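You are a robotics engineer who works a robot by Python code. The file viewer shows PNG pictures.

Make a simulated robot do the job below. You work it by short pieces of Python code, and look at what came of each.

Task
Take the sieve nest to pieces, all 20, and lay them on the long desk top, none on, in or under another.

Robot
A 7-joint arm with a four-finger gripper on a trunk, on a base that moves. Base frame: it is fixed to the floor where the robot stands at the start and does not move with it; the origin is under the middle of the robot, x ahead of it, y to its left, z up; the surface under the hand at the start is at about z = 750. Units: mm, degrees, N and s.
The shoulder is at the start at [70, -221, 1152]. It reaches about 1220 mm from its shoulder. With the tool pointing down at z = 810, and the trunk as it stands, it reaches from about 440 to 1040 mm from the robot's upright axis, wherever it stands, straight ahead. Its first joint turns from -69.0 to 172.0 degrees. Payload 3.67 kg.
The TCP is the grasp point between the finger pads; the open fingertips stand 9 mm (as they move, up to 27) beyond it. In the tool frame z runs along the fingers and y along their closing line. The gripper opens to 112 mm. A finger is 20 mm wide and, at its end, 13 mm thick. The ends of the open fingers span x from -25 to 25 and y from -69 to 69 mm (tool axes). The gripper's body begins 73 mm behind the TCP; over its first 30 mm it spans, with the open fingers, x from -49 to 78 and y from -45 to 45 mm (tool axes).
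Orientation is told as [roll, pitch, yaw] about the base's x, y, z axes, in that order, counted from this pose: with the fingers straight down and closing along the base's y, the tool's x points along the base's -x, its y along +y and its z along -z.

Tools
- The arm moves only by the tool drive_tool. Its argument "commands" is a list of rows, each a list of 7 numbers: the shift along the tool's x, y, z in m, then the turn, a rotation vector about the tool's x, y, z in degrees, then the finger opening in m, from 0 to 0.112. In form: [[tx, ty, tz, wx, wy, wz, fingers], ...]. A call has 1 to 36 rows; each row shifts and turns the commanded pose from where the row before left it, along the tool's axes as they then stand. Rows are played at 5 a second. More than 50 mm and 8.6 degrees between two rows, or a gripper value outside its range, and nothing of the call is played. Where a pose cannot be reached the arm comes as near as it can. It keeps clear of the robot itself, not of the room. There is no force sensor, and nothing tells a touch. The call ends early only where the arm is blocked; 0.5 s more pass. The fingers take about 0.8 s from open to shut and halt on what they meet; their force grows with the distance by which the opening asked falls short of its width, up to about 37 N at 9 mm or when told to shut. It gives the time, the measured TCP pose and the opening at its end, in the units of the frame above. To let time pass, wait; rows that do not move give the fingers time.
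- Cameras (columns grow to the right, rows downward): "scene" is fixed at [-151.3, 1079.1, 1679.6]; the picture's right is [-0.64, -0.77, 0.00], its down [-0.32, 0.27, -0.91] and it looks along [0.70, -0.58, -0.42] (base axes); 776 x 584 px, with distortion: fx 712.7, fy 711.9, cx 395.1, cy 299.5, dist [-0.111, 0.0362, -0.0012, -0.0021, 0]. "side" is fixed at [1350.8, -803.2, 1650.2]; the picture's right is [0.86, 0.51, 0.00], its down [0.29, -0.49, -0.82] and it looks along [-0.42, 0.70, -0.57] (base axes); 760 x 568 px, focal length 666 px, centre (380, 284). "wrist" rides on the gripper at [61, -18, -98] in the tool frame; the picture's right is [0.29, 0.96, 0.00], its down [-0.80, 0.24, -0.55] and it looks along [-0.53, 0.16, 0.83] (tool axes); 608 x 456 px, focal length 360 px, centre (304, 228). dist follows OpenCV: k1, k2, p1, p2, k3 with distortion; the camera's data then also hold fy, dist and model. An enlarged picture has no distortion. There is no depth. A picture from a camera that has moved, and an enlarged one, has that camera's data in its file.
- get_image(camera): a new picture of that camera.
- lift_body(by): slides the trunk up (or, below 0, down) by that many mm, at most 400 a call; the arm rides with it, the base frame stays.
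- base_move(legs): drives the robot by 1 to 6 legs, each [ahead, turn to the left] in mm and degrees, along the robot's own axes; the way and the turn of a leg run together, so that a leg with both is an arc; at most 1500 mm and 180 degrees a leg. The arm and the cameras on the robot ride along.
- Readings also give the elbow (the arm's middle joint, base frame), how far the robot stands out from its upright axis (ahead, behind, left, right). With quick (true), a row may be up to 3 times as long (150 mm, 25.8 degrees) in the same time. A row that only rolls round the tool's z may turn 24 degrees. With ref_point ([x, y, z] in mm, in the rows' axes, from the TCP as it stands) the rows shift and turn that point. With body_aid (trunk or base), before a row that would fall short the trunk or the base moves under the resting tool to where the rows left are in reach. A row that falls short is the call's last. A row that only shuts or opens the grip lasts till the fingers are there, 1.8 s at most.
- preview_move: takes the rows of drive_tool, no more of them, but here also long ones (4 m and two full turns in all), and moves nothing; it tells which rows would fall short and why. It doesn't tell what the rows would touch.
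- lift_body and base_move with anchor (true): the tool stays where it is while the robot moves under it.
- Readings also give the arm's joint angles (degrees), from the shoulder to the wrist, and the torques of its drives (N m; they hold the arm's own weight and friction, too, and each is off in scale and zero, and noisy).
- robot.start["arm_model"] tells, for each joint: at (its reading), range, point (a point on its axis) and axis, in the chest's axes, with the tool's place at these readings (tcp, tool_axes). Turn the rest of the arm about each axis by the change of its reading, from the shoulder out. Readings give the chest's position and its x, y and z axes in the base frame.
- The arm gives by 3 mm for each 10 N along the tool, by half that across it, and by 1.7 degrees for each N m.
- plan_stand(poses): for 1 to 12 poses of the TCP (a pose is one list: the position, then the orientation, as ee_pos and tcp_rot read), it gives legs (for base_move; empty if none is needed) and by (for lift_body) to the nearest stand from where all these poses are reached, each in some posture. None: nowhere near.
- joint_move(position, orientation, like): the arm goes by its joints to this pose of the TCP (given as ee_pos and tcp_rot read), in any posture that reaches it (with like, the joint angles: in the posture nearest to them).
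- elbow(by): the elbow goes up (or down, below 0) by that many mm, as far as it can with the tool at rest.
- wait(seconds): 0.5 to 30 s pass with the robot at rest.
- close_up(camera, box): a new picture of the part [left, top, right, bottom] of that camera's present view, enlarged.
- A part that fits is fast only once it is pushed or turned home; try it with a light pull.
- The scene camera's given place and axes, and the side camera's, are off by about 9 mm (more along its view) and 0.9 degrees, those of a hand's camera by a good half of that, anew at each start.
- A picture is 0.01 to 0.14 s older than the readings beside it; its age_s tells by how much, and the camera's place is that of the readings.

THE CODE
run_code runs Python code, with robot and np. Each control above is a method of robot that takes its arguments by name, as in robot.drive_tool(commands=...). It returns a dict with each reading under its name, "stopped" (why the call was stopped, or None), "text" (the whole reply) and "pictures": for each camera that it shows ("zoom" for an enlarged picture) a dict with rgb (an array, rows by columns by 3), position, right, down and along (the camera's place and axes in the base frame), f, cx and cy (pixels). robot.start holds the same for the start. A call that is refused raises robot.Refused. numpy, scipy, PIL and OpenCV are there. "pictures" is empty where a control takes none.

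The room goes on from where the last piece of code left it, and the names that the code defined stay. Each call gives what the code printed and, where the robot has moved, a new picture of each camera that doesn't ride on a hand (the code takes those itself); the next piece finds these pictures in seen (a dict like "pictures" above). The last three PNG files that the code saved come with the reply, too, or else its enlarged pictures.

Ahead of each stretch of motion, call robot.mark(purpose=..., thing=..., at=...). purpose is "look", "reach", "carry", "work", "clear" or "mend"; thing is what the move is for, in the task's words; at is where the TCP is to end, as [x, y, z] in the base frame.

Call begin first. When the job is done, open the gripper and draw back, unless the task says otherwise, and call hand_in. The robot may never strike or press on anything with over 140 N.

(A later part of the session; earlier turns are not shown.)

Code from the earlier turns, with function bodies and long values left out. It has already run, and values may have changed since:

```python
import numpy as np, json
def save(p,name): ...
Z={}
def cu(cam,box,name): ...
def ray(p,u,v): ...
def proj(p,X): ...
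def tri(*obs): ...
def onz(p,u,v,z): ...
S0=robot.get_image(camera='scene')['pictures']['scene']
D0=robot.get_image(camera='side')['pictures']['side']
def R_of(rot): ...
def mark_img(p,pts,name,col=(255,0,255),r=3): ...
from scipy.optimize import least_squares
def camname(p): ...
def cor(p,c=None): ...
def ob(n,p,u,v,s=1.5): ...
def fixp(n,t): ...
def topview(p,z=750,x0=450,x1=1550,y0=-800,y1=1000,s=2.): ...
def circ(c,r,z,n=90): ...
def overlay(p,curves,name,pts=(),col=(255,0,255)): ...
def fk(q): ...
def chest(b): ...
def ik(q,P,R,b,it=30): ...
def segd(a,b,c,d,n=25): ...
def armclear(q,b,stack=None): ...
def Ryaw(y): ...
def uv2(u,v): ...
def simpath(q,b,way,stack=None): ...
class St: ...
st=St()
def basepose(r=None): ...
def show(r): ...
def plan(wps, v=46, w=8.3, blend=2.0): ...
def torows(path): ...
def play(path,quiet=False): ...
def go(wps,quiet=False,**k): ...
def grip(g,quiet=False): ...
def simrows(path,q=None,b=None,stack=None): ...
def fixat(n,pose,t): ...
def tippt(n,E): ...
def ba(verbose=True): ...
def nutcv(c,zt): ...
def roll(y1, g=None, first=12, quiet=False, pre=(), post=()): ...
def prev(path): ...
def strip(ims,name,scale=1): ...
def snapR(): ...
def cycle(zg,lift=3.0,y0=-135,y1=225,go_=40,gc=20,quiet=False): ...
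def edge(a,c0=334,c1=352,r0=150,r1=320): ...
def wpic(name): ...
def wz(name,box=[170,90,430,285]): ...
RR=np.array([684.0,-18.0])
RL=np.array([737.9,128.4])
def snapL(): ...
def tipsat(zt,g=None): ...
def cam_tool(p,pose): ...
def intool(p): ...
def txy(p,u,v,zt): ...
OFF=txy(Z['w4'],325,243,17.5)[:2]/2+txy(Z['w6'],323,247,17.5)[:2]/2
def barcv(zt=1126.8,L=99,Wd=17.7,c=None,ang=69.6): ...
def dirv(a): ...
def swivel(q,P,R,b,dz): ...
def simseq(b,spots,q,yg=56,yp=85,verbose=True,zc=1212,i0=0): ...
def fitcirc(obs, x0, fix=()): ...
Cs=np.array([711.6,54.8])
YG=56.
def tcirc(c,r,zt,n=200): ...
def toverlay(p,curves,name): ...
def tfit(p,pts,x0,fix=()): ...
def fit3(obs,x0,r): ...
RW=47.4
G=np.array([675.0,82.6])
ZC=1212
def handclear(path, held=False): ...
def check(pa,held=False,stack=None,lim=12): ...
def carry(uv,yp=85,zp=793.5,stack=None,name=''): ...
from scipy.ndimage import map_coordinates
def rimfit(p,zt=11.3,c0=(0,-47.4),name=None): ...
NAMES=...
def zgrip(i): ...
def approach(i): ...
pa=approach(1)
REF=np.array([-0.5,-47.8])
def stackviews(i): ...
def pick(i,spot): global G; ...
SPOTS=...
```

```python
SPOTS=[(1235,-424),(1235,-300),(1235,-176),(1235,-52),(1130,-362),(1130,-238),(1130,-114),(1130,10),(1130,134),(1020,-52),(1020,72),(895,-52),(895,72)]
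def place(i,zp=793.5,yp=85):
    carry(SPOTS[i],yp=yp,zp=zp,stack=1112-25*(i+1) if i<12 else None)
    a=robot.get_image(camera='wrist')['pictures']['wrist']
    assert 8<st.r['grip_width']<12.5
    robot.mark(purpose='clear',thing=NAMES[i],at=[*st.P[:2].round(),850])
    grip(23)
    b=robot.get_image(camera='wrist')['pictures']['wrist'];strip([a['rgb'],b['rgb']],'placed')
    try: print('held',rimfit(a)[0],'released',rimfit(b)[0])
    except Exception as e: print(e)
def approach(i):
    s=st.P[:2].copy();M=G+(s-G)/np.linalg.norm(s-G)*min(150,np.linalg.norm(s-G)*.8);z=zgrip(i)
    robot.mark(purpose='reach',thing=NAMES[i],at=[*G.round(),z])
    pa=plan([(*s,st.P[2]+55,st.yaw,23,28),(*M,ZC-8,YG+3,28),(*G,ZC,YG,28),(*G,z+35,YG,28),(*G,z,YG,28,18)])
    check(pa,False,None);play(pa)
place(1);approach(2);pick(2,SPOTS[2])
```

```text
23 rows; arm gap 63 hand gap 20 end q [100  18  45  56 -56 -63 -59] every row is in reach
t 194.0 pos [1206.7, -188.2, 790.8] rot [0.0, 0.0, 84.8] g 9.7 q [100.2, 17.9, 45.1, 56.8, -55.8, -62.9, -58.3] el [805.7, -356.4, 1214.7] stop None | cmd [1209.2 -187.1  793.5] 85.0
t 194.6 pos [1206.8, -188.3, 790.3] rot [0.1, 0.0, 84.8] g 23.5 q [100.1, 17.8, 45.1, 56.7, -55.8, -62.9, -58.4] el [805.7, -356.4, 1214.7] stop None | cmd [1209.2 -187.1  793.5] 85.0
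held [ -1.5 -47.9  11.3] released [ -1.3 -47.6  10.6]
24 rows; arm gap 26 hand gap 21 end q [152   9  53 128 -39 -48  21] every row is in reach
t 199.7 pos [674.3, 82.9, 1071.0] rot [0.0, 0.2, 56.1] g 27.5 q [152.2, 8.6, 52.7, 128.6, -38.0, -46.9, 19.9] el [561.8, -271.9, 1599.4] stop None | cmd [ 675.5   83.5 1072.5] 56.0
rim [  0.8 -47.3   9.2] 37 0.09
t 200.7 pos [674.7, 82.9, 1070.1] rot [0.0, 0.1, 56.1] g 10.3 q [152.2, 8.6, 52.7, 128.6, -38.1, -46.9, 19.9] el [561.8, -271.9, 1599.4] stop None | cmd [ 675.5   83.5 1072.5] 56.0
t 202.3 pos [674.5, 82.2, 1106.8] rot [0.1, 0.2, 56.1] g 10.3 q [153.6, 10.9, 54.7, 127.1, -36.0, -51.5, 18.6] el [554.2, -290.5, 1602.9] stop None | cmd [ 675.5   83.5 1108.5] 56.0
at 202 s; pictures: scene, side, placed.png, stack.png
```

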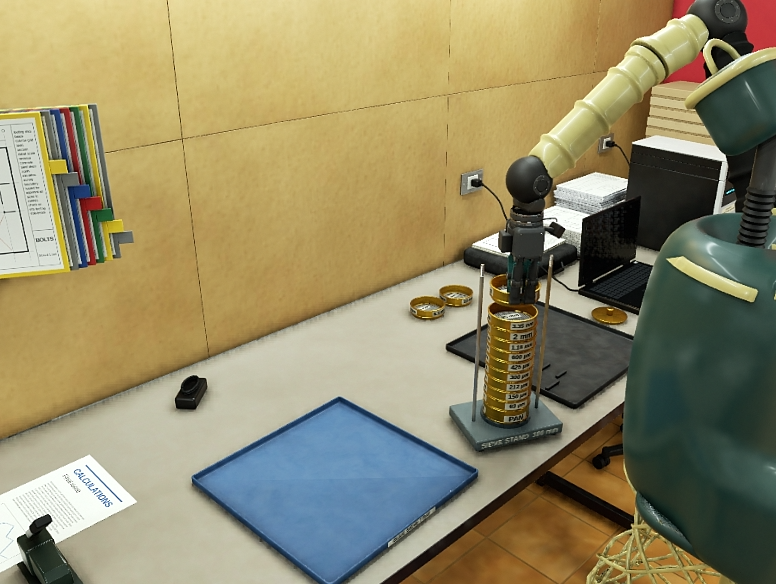

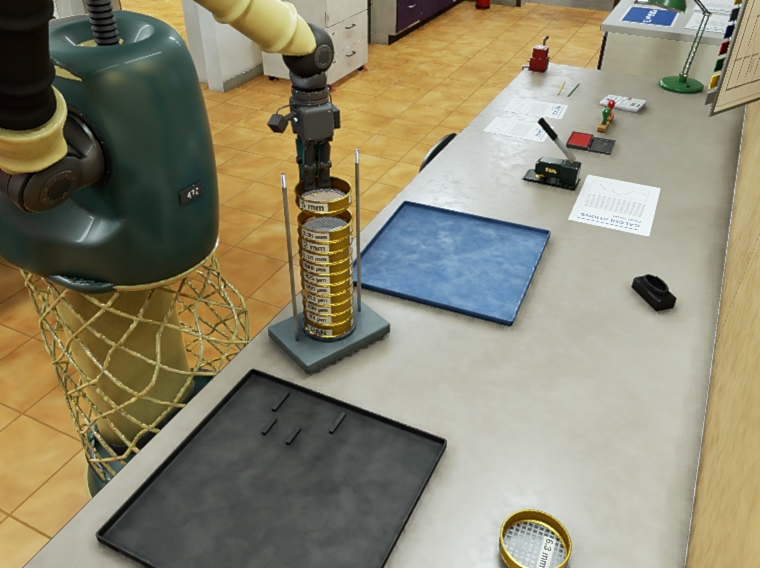

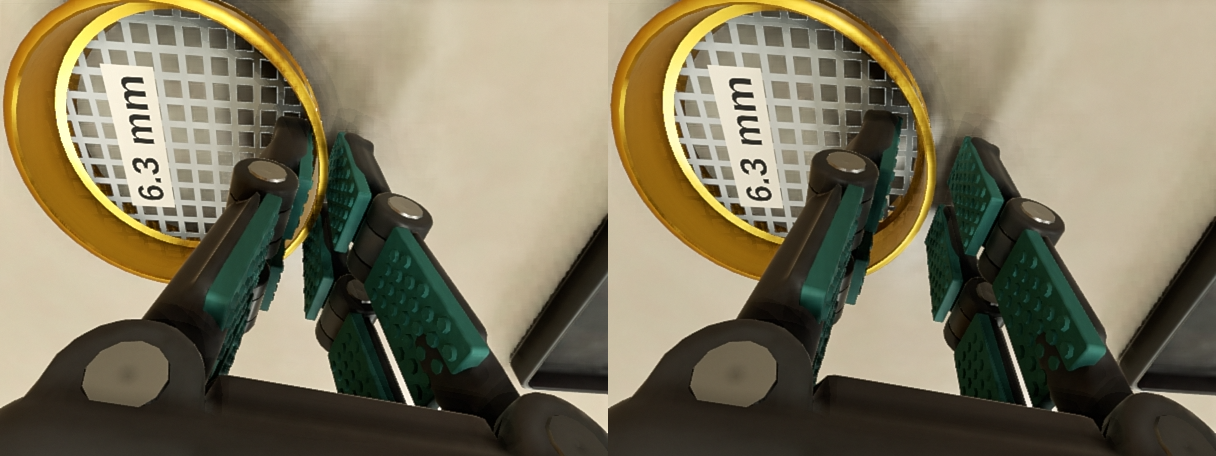

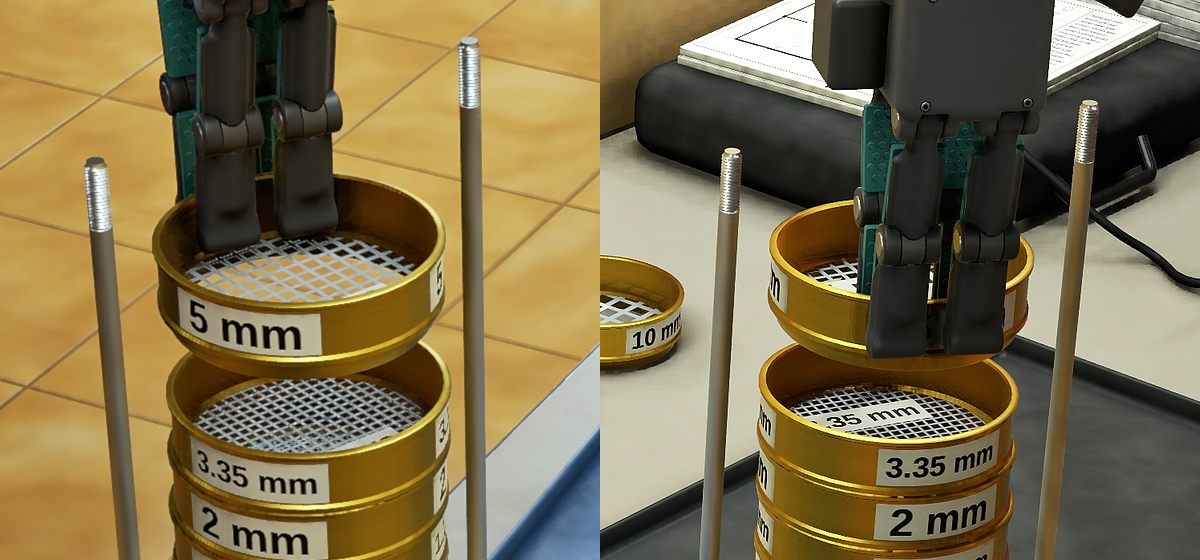

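```python
DZ=1.5;ZT=9.2
def zgrip(i): return 1122.5-25*i+DZ
def pick(i,spot=None):
    global G,DZ,ZT
    spot=SPOTS[i]
    p=robot.get_image(camera='wrist')['pictures']['wrist'];Z['pk']=p
    x,n,e=rimfit(p);print('rim',x,n,e);d=x[:2]-REF
    assert n>=15 and e<.3 and np.abs(d).max()<5 and abs(x[2]-11.3)<3,'rim fit doubtful'
    ZT=x[2];DZ+=.6*(11.3-ZT)
    rows=[];P=st.P.copy()
    if abs(d[0])>1.8 or abs(d[1])>1.0:
        P[:2]+=(st.R@np.r_[d,0])[:2];rows.append([*P,YG,28])
    G=st.P[:2]+(st.R@np.r_[d,0])[:2]*.5
    play(rows+[[*P,YG,2]])
    assert 8<st.r['grip_width']<12.5
    robot.mark(purpose='carry',thing=NAMES[i],at=[*(uv2(*spot)-RW*dirv(-5)).round(),793])
    go([(*P[:2],P[2]+11,YG,2,8),(*P[:2],P[2]+36,YG,2,20)])
    stackviews(i)
place(2,zp=794+ZT-11.3);approach(3);pick(3)
```

```text
23 rows; arm gap 45 hand gap 19 end q [100  10  46  55 -55 -63 -52] every row is in reach
t 207.1 pos [1196.1, -65.3, 789.5] rot [0.0, 0.2, 84.8] g 10.3 q [100.0, 9.3, 44.9, 56.0, -54.2, -62.2, -51.3] el [817.9, -280.5, 1214.5] stop None | cmd [1198.4  -63.6  791.9] 85.0
t 207.7 pos [1198.0, -66.3, 790.8] rot [0.0, 0.2, 84.8] g 22.3 q [99.4, 9.7, 46.4, 55.8, -55.8, -63.0, -50.9] el [817.9, -284.8, 1211.0] stop None | cmd [1198.4  -63.6  791.9] 85.0
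held [ -1.7 -48.   10.1] released [ -0.6 -47.1  10.1]
24 rows; arm gap 26 hand gap 18 end q [150   8  52 130 -42 -45  23] every row is in reach
t 212.8 pos [673.9, 81.4, 1048.5] rot [0.0, 0.1, 55.9] g 27.9 q [151.2, 7.1, 51.4, 129.7, -39.9, -43.8, 21.7] el [574.0, -256.1, 1597.8] stop None | cmd [ 674.6   82.9 1049. ] 56.0
rim [ -3.9 -48.9  11.1] 38 0.07
t 213.5 pos [675.1, 84.0, 1047.1] rot [0.0, 0.0, 55.9] g 10.1 q [151.0, 6.9, 51.4, 129.3, -39.9, -43.9, 21.5] el [576.1, -253.8, 1591.6] stop None | cmd [ 677.4   85.1 1049. ] 56.0
t 214.9 pos [674.3, 84.4, 1084.0] rot [0.1, 0.1, 55.9] g 10.1 q [152.3, 9.7, 53.8, 128.0, -37.8, -48.7, 20.3] el [561.3, -279.3, 1602.0] stop None | cmd [ 677.4   85.1 1085. ] 56.0
at 215 s; pictures: scene, side, placed.png, stack.png
```

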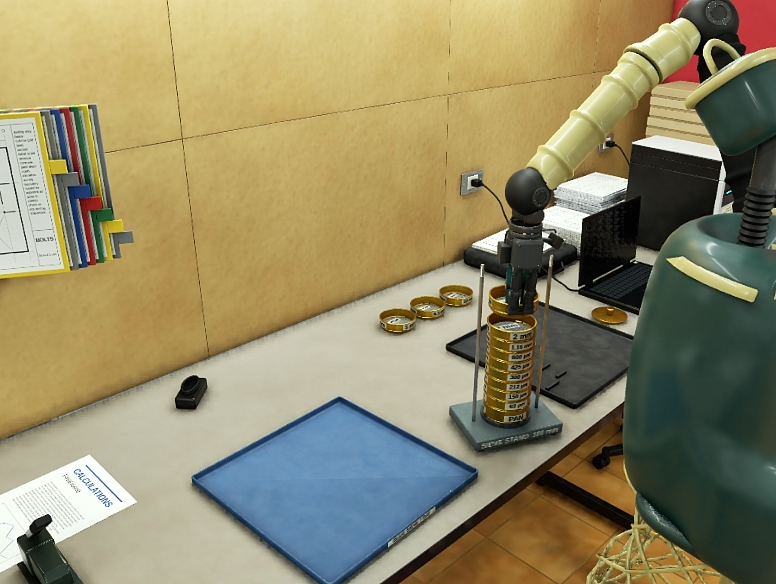

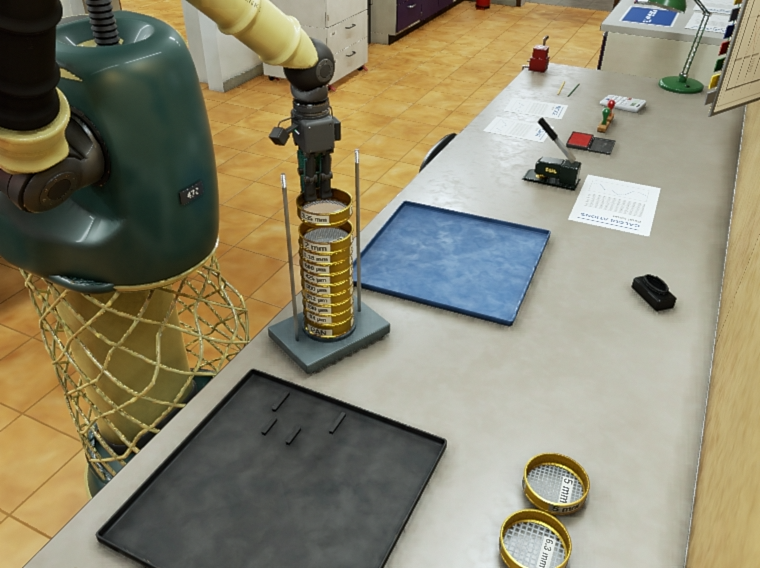

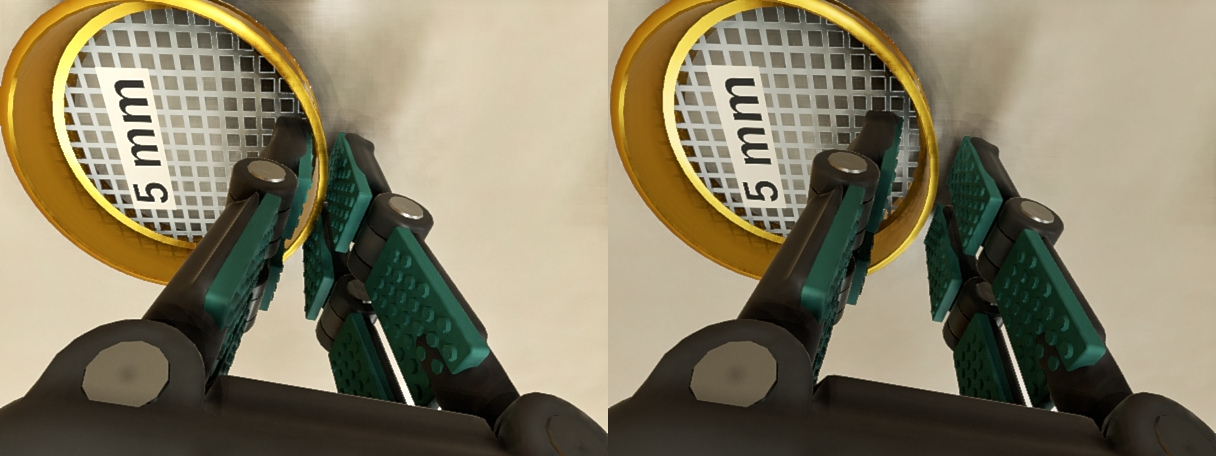

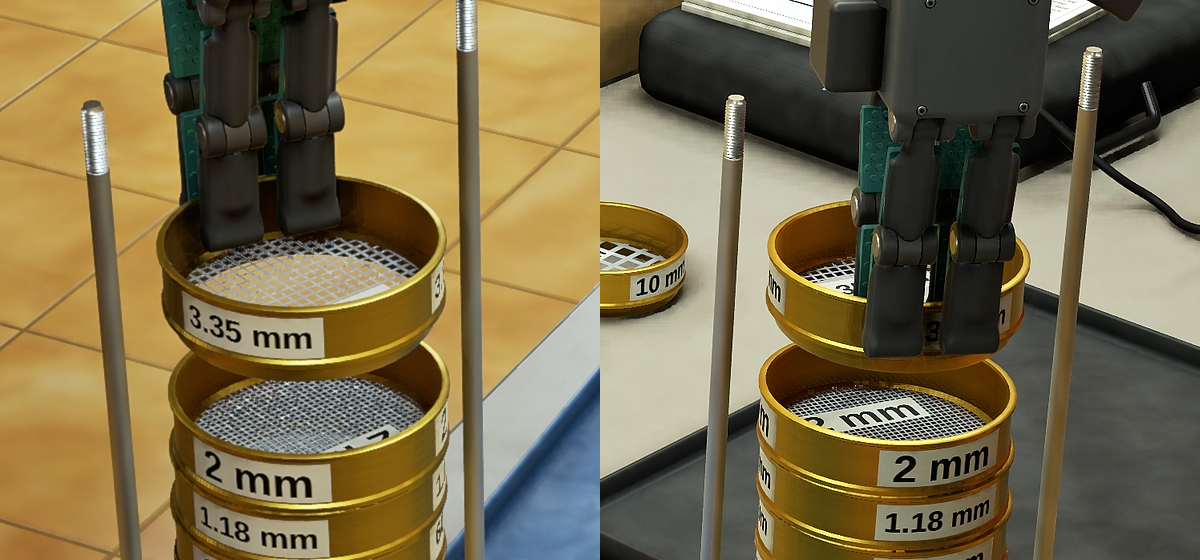

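```python
place(3,zp=794+ZT-11.3);approach(4);pick(4)
```

```text
23 rows; arm gap 30 hand gap 15 end q [ 98   0  47  50 -54 -65 -47] every row is in reach
t 219.9 pos [1187.4, 58.5, 790.7] rot [0.2, 0.1, 84.7] g 10.1 q [97.9, -0.2, 46.6, 50.1, -52.9, -64.5, -46.3] el [820.7, -192.5, 1201.3] stop None | cmd [1187.6   60.   793.8] 85.0
t 220.4 pos [1187.5, 58.2, 790.4] rot [0.2, 0.0, 84.7] g 23.5 q [97.8, -0.2, 46.7, 50.0, -52.9, -64.5, -46.4] el [819.6, -195.4, 1202.6] stop None | cmd [1187.6   60.   793.8] 85.0
held [ -0.7 -47.7  10.8] released [ -0.9 -47.6  10.6]
24 rows; arm gap 24 hand gap 16 end q [150   5  50 130 -42 -41  23] every row is in reach
t 225.7 pos [674.5, 82.7, 1022.6] rot [-0.1, -0.1, 55.8] g 28.3 q [149.8, 5.1, 50.0, 130.1, -41.8, -40.8, 23.1] el [585.4, -238.7, 1588.6] stop None | cmd [ 676.    84.  1024.1] 56.0
rim [ -2.2 -48.5  10.2] 38 0.08
t 226.2 pos [674.9, 83.7, 1022.9] rot [-0.1, -0.1, 55.8] g 10.0 q [149.8, 5.1, 50.0, 130.1, -41.7, -40.9, 23.0] el [585.2, -241.9, 1587.2] stop None | cmd [ 676.    84.  1024.1] 56.0
t 227.5 pos [675.3, 83.4, 1059.0] rot [0.0, -0.1, 55.8] g 9.6 q [151.2, 8.1, 52.5, 129.0, -39.6, -45.7, 21.7] el [572.6, -264.3, 1598.7] stop None | cmd [ 676.    84.  1060.1] 56.0
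at 228 s; pictures: scene, side, placed.png, stack.png
```

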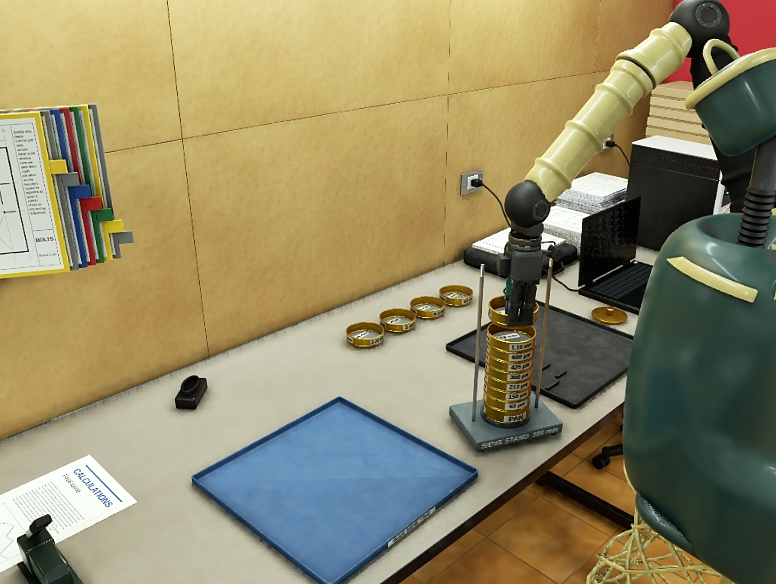

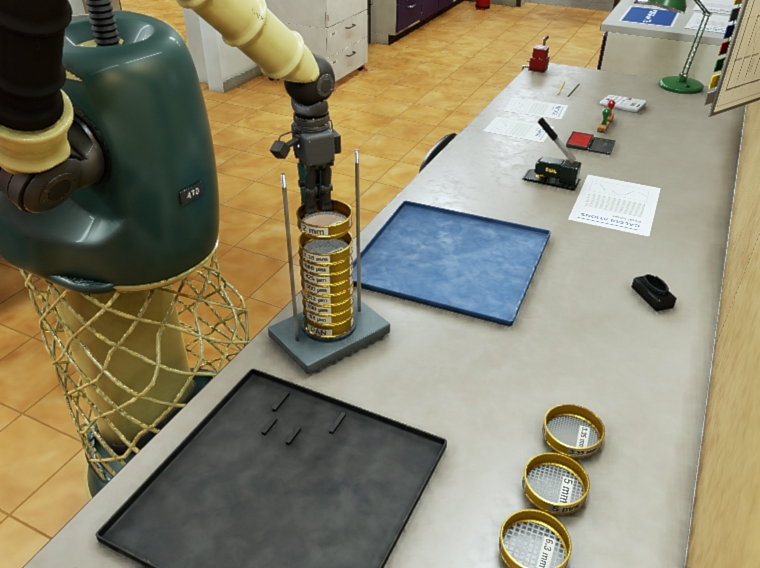

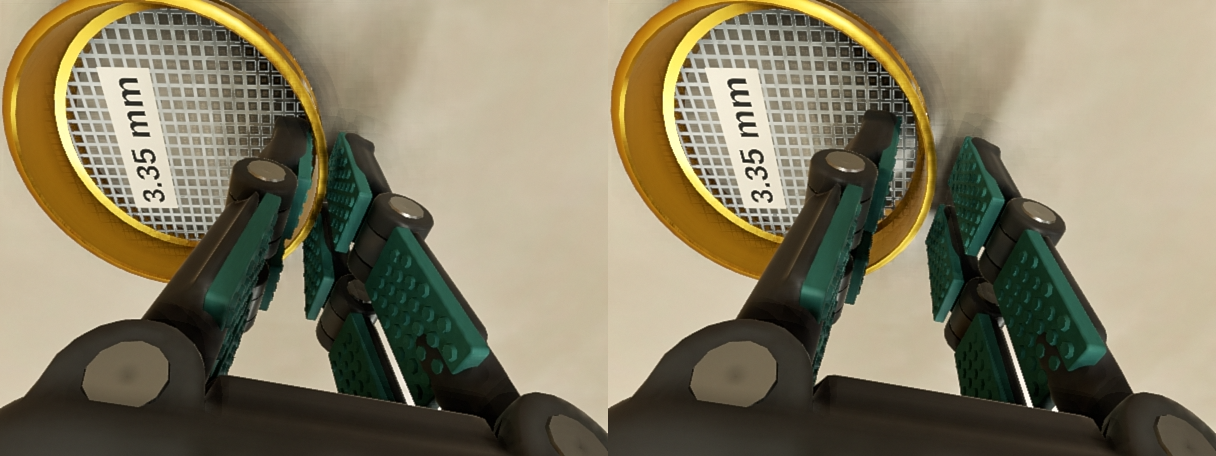

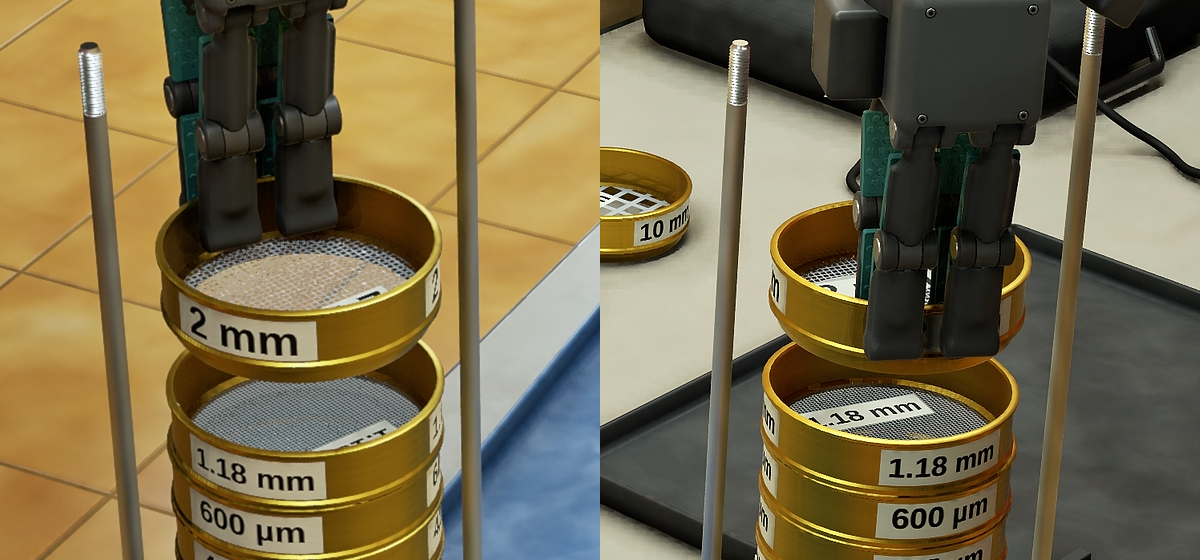

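```python
place(4,zp=794+ZT-11.3);approach(5);pick(5)
```

```text
24 rows; arm gap 25 hand gap 17 end q [108  30  41  79 -62 -56 -51] every row is in reach
t 232.9 pos [1107.3, -260.3, 790.7] rot [0.2, 0.2, 84.9] g 9.6 q [108.2, 29.7, 40.3, 79.2, -62.4, -56.1, -51.2] el [749.9, -458.4, 1271.4] stop None | cmd [1110.  -258.   792.9] 85.0
t 233.6 pos [1107.0, -260.3, 791.1] rot [0.2, 0.2, 84.9] g 23.4 q [108.3, 29.7, 40.3, 79.3, -62.4, -56.1, -51.1] el [749.9, -458.4, 1271.4] stop None | cmd [1110.  -258.   792.9] 85.0
held [  1.  -47.9   9.1] released [  1.6 -48.4   9.2]
25 rows; arm gap 23 hand gap 15 end q [148   4  49 130 -44 -39  25] every row is in reach
t 239.0 pos [675.1, 83.8, 997.7] rot [0.2, 0.2, 56.0] g 27.1 q [147.9, 3.7, 48.8, 130.5, -44.2, -38.4, 24.3] el [599.2, -229.1, 1579.6] stop None | cmd [676.8  84.5 999.8] 56.0
rim [ -0.9 -46.6   8.7] 38 0.09
t 239.6 pos [674.3, 84.6, 997.5] rot [0.2, 0.1, 55.7] g 10.0 q [148.0, 3.4, 48.9, 130.6, -43.9, -38.2, 24.9] el [598.1, -222.3, 1578.4] stop None | cmd [676.   85.5 999.8] 56.0
t 241.0 pos [674.9, 84.0, 1033.8] rot [0.4, 0.1, 55.8] g 10.0 q [149.6, 6.6, 51.3, 129.7, -41.5, -43.0, 23.0] el [585.7, -251.9, 1589.9] stop None | cmd [ 676.    85.5 1035.8] 56.0
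at 241 s; pictures: scene, side, placed.png, stack.png
```

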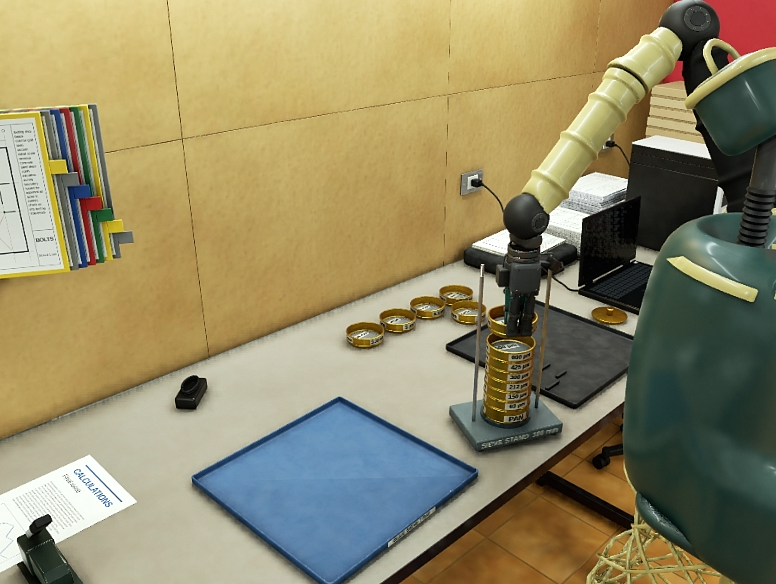

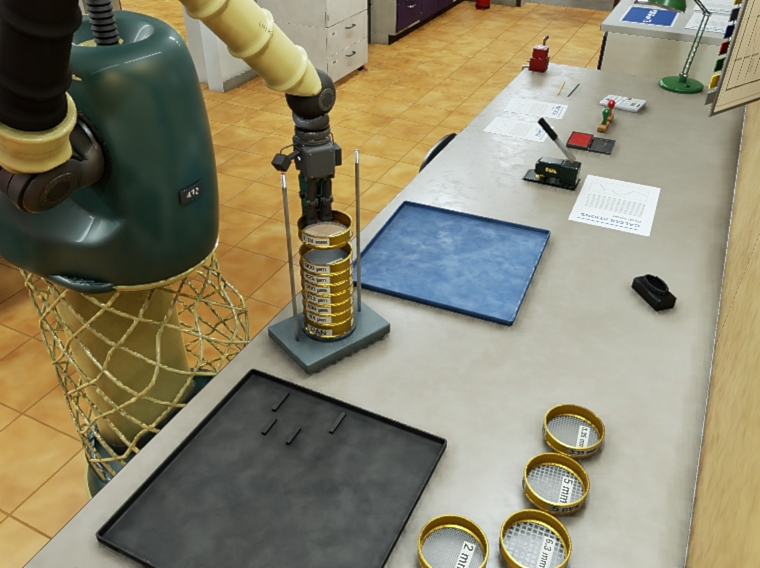

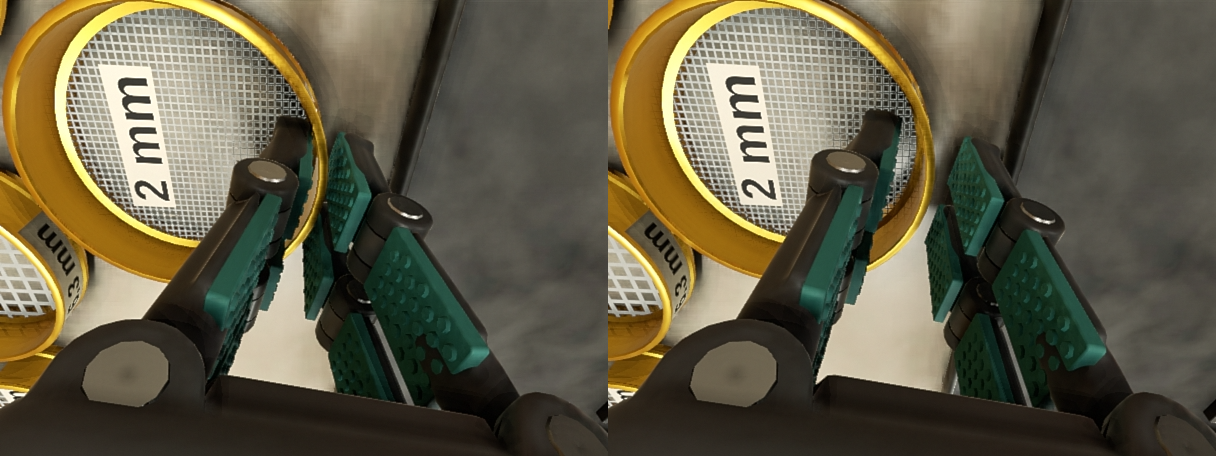

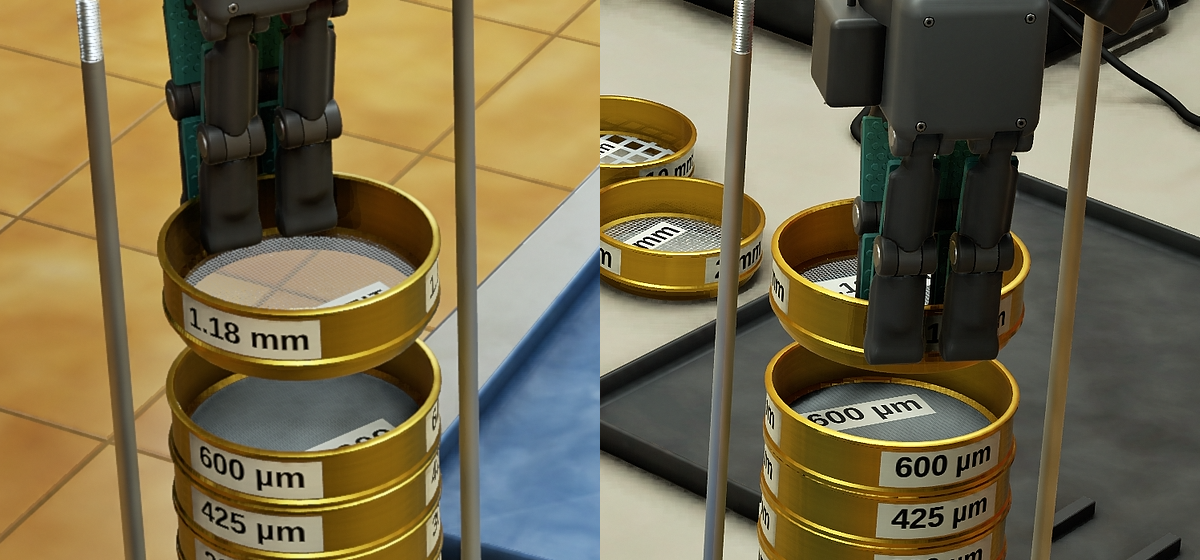

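```python
DZ+=.8;print(DZ)
place(5,zp=794+ZT-11.3);approach(6);pick(6)
```

```text
4.6400000000000015
24 rows; arm gap 23 hand gap 16 end q [108  21  42  80 -62 -55 -42] every row is in reach
t 246.2 pos [1096.8, -136.7, 788.1] rot [0.2, 0.1, 84.7] g 10.0 q [108.1, 20.9, 41.3, 80.6, -61.1, -54.3, -42.1] el [781.1, -385.7, 1277.8] stop None | cmd [1099.2 -134.5  791.4] 85.0
t 246.8 pos [1096.5, -136.5, 788.6] rot [0.2, 0.0, 84.7] g 23.7 q [108.1, 20.9, 41.3, 80.6, -61.0, -54.3, -42.2] el [781.1, -385.7, 1277.8] stop None | cmd [1099.2 -134.5  791.4] 85.0
held [  0.7 -47.8   7.3] released [  0.9 -48.2   8. ]
25 rows; arm gap 23 hand gap 16 end q [147   1  47 131 -45 -35  26] every row is in reach
t 252.3 pos [673.9, 84.0, 974.8] rot [0.0, 0.2, 55.8] g 27.3 q [146.7, 1.5, 47.5, 130.8, -46.1, -35.6, 26.5] el [606.9, -210.6, 1573.9] stop None | cmd [676.4  85.  977.1] 56.0
rim [  0.4 -47.6  10.5] 37 0.09
t 253.0 pos [674.0, 83.7, 974.6] rot [0.1, 0.1, 55.8] g 10.2 q [146.8, 1.5, 47.5, 130.9, -46.2, -35.5, 26.5] el [608.2, -206.3, 1571.5] stop None | cmd [676.4  85.  977.1] 56.0
t 254.5 pos [674.0, 84.0, 1011.6] rot [0.1, 0.1, 55.8] g 10.2 q [148.1, 5.0, 50.2, 130.2, -44.0, -40.5, 24.9] el [599.0, -239.7, 1582.6] stop None | cmd [ 676.4   85.  1013.1] 56.0
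at 254 s; pictures: scene, side, placed.png, stack.png
```

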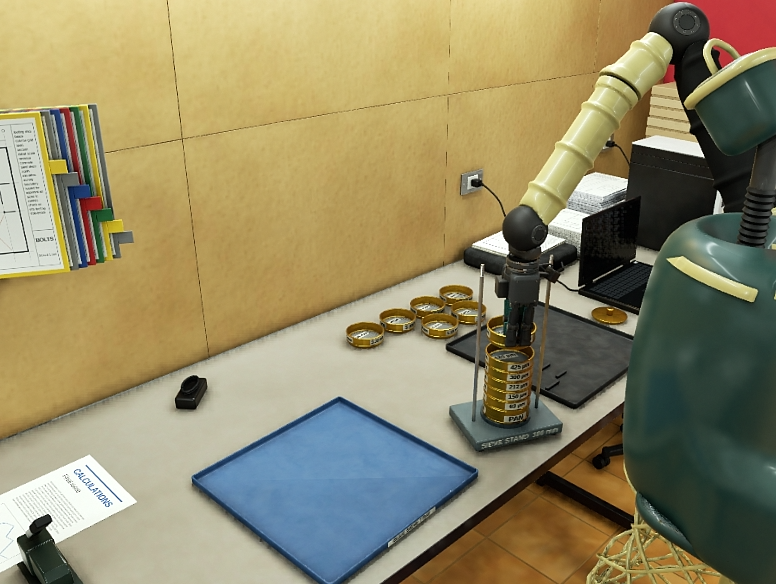

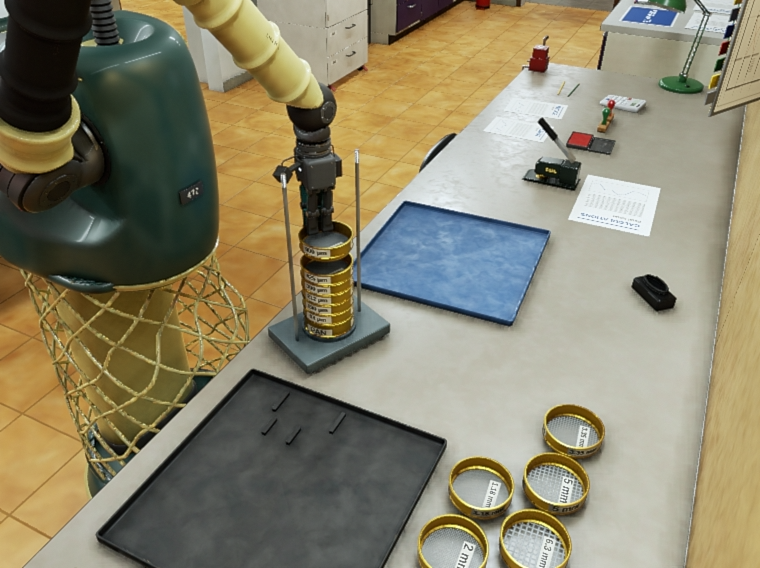

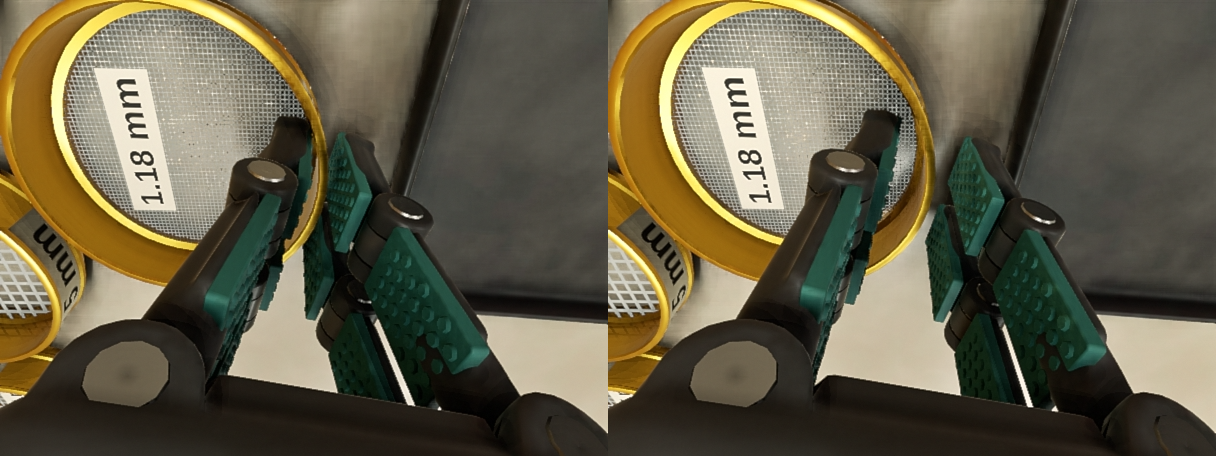

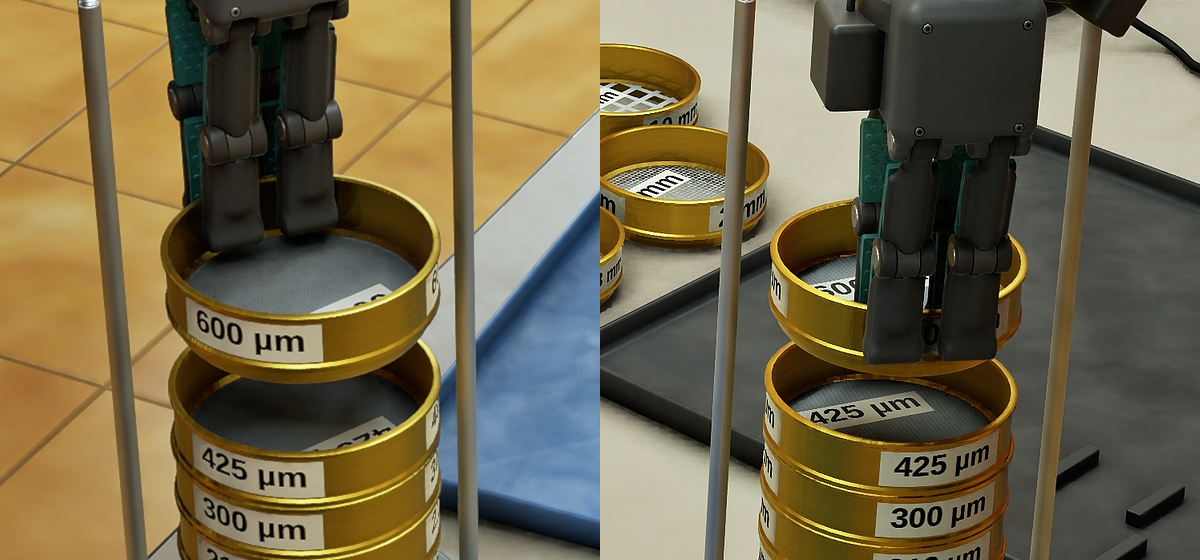

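```python
DZ+=.5
place(6,zp=794+ZT-11.3);approach(7);pick(7)
```

```text
23 rows; arm gap 23 hand gap 16 end q [106  11  44  78 -60 -55 -35] every row is in reach
t 259.3 pos [1085.8, -13.6, 791.0] rot [-0.1, 0.1, 84.5] g 10.2 q [107.1, 11.3, 43.3, 78.4, -59.3, -54.3, -34.8] el [800.7, -299.0, 1279.3] stop None | cmd [1088.4  -10.9  793.2] 85.0
t 259.9 pos [1086.2, -13.9, 790.9] rot [0.1, 0.1, 84.9] g 23.8 q [107.1, 11.3, 43.4, 78.3, -59.2, -54.4, -35.2] el [801.9, -299.4, 1278.6] stop None | cmd [1088.4  -10.9  793.2] 85.0
held [  1.  -47.8   8.9] released [  0.9 -47.5   8.9]
24 rows; arm gap 24 hand gap 16 end q [146  -1  46 131 -48 -32  27] every row is in reach
t 265.0 pos [674.6, 84.5, 951.6] rot [0.2, 0.1, 55.9] g 27.5 q [145.3, -0.4, 45.9, 131.2, -48.4, -32.5, 28.1] el [618.8, -190.5, 1564.5] stop None | cmd [676.1  84.7 953.1] 56.0
rim [ -0.5 -47.4  10.7] 37 0.07
t 265.8 pos [674.9, 84.3, 951.5] rot [0.2, 0.1, 55.9] g 9.9 q [145.3, -0.4, 45.9, 131.2, -48.4, -32.5, 28.1] el [618.8, -190.5, 1564.5] stop None | cmd [676.1  84.7 953.1] 56.0
t 267.1 pos [675.2, 83.6, 989.0] rot [0.3, 0.1, 55.9] g 9.9 q [147.0, 3.2, 48.6, 130.8, -45.8, -37.3, 26.1] el [606.6, -223.6, 1575.1] stop None | cmd [676.1  84.7 989.1] 56.0
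at 267 s; pictures: scene, side, placed.png, stack.png
```

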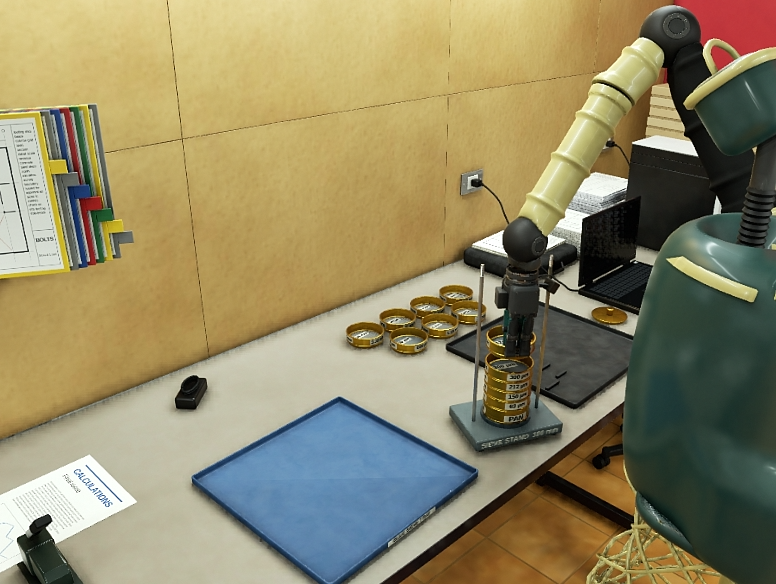

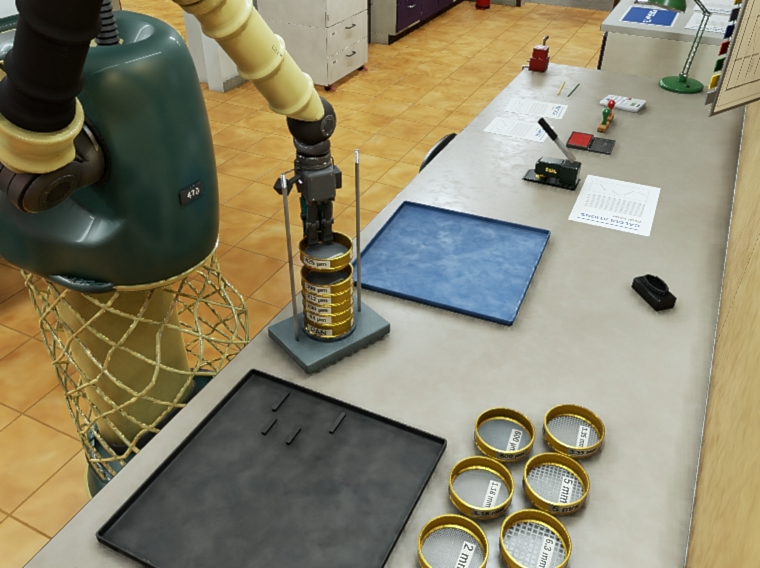

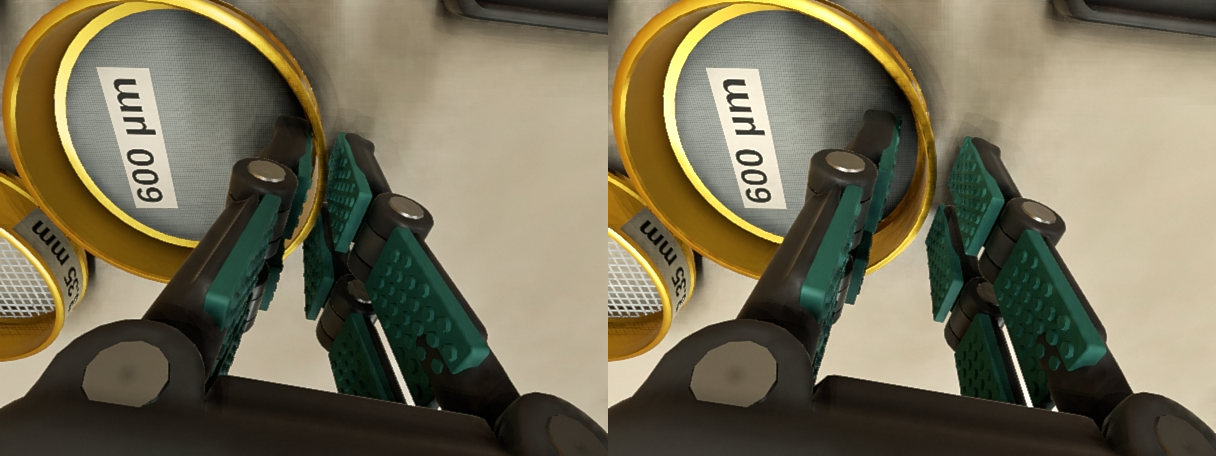

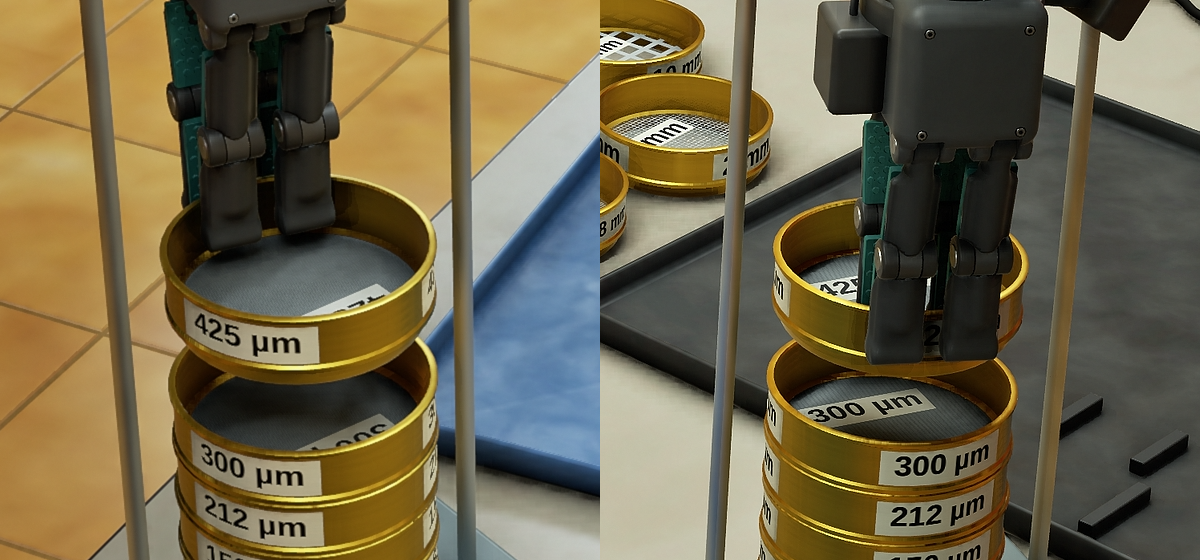

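```python
DZ+=.5
place(7,zp=794+ZT-11.3);approach(8);pick(8)
q=np.array(st.r['joint angles']);b=basepose()
q,_,_,_=simpath(q,b,[(st.P,YG),((*G,ZC),YG)])
_=simseq(b,SPOTS[8:],q,i0=8)
```

```text
24 rows; arm gap 24 hand gap 16 end q [105   1  46  71 -57 -57 -31] every row is in reach
t 272.3 pos [1075.7, 110.9, 792.1] rot [0.0, 0.4, 84.7] g 9.9 q [105.2, 1.0, 45.7, 72.0, -56.8, -56.4, -30.2] el [812.8, -203.1, 1265.0] stop None | cmd [1077.6  112.6  793.4] 85.0
t 272.8 pos [1075.8, 110.8, 791.9] rot [0.1, 0.4, 84.7] g 23.3 q [105.1, 1.0, 45.7, 71.9, -56.8, -56.4, -30.3] el [812.8, -203.1, 1265.0] stop None | cmd [1077.6  112.6  793.4] 85.0
held [ -0.7 -47.7  10.9] released [ -0.8 -47.5  11.1]
25 rows; arm gap 22 hand gap 16 end q [144  -3  44 131 -50 -30  30] every row is in reach
t 278.3 pos [673.7, 82.3, 928.1] rot [0.2, 0.3, 55.8] g 26.8 q [144.1, -2.9, 44.3, 131.2, -49.8, -29.7, 29.5] el [629.4, -171.4, 1555.3] stop None | cmd [675.9  84.8 929. ] 56.0
rim [ -0.6 -48.7  10.9] 37 0.05
t 278.8 pos [673.8, 82.1, 927.8] rot [0.2, 0.3, 55.8] g 9.9 q [144.1, -2.9, 44.2, 131.2, -49.9, -29.6, 29.6] el [629.4, -171.4, 1555.3] stop None | cmd [675.9  84.8 929. ] 56.0
t 280.1 pos [673.7, 83.2, 963.9] rot [0.3, 0.3, 55.8] g 9.9 q [145.8, 0.9, 46.9, 131.0, -47.2, -34.4, 27.3] el [615.5, -202.1, 1564.3] stop None | cmd [675.9  84.8 965. ] 56.0
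   8 (1130, 134) pick 28 0 [144  -4  44 132 -51 -28  31] | place 53 0 [102 -10  47  61 -54 -60 -29] [ 805 -102 1230]
   9 (1020, -52) pick 26 0 [143  -6  42 132 -53 -25  33] | place 185 0 [112   9  42  95 -65 -47 -19] [ 794 -278 1320]
   10 (1020, 72) pick 21 0 [141  -9  40 131 -56 -22  36] | place 132 0 [110  -2  45  87 -60 -49 -15] [ 799 -176 1306]
   11 (895, -52) pick 17 0 [140 -12  38 131 -59 -19  38] | place 92 0 [118   9  39 113 -74 -40  -2] [ 774 -278 1369]
   12 (895, 72) pick 18 0 [138 -16  36 130 -61 -15  41] | place 41 0 [117  -4  43 105 -65 -40   0] [ 775 -162 1365]
at 280 s; pictures: scene, side, placed.png, stack.png
```

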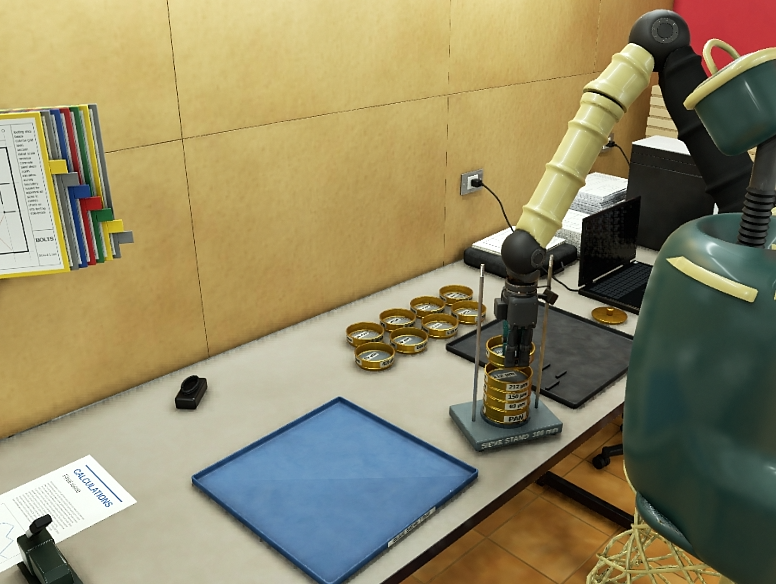

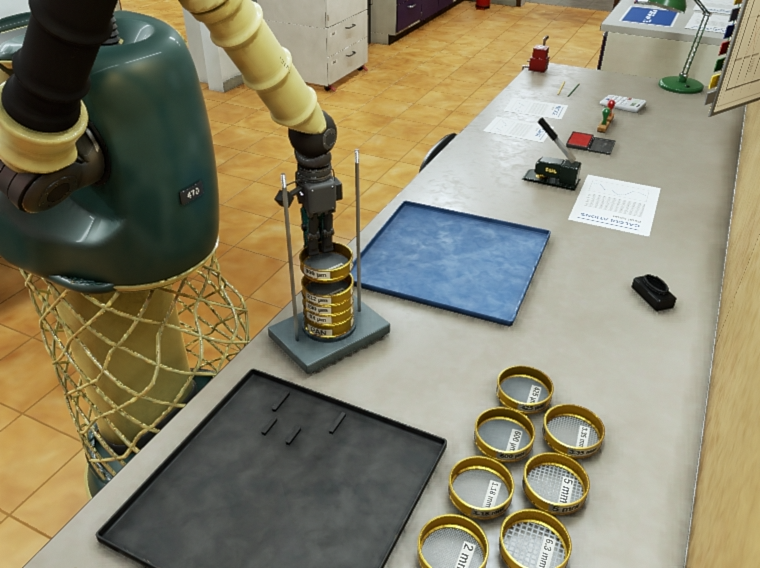

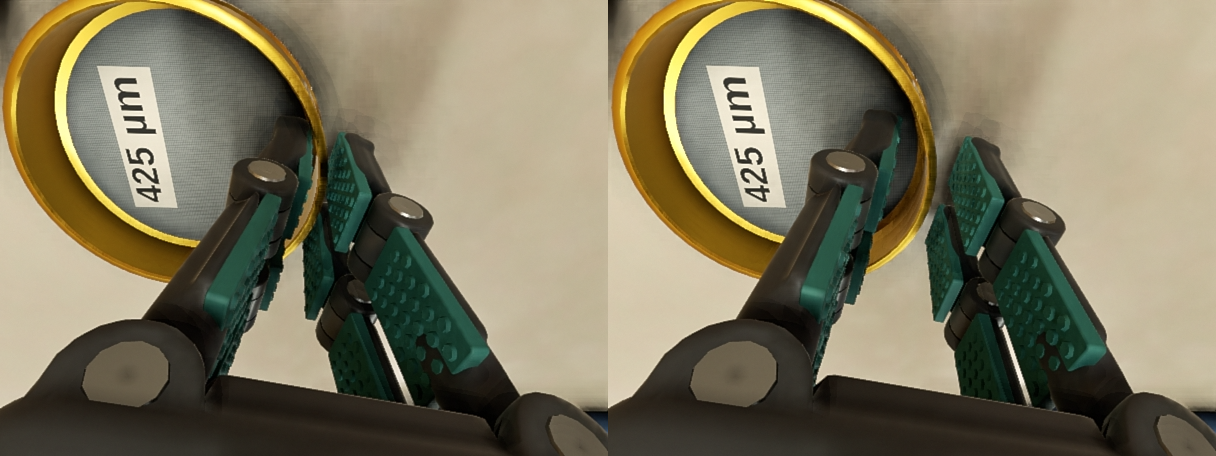

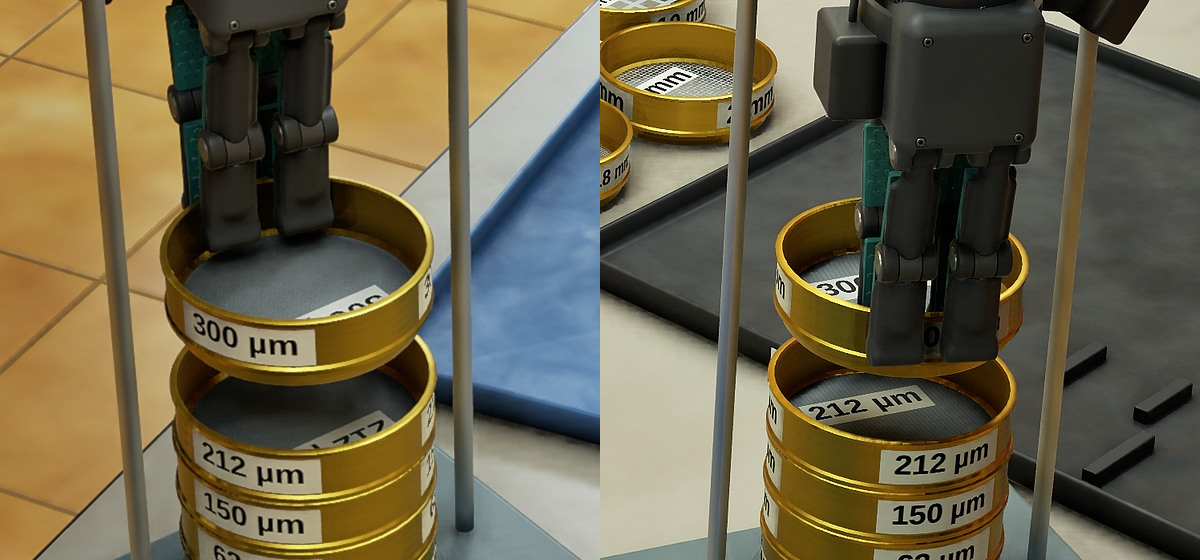

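```python
DZ+=.5
place(8,zp=793.7+ZT-11.3);approach(9);pick(9)
```

```text
24 rows; arm gap 24 hand gap 11 end q [102 -10  48  60 -53 -60 -29] every row is in reach
Traceback (most recent call last):
  File "code60", line 2, in <module>
    place(8,zp=793.7+ZT-11.3);approach(9);pick(9)
    ~~~~~^^^^^^^^^^^^^^^^^^^^
  File "code53", line 3, in place
    carry(SPOTS[i],yp=yp,zp=zp,stack=1112-25*(i+1) if i<12 else None)
    ~~~~~^^^^^^^^^^^^^^^^^^^^^^^^^^^^^^^^^^^^^^^^^^^^^^^^^^^^^^^^^^^^
  File "code50", line 21, in carry
    check(pa,True,stack);play(pa);return s
    ~~~~~^^^^^^^^^^^^^^^
  File "code50", line 17, in check
    assert s[1]>=lim and h>=12 and t.startswith('every'),'check failed'
           ^^^^^^^^^^^^^^^^^^^^^^^^^^^^^^^^^^^^^^^^^^^^^
AssertionError: check failed
at 280 s; pictures: scene, side
```

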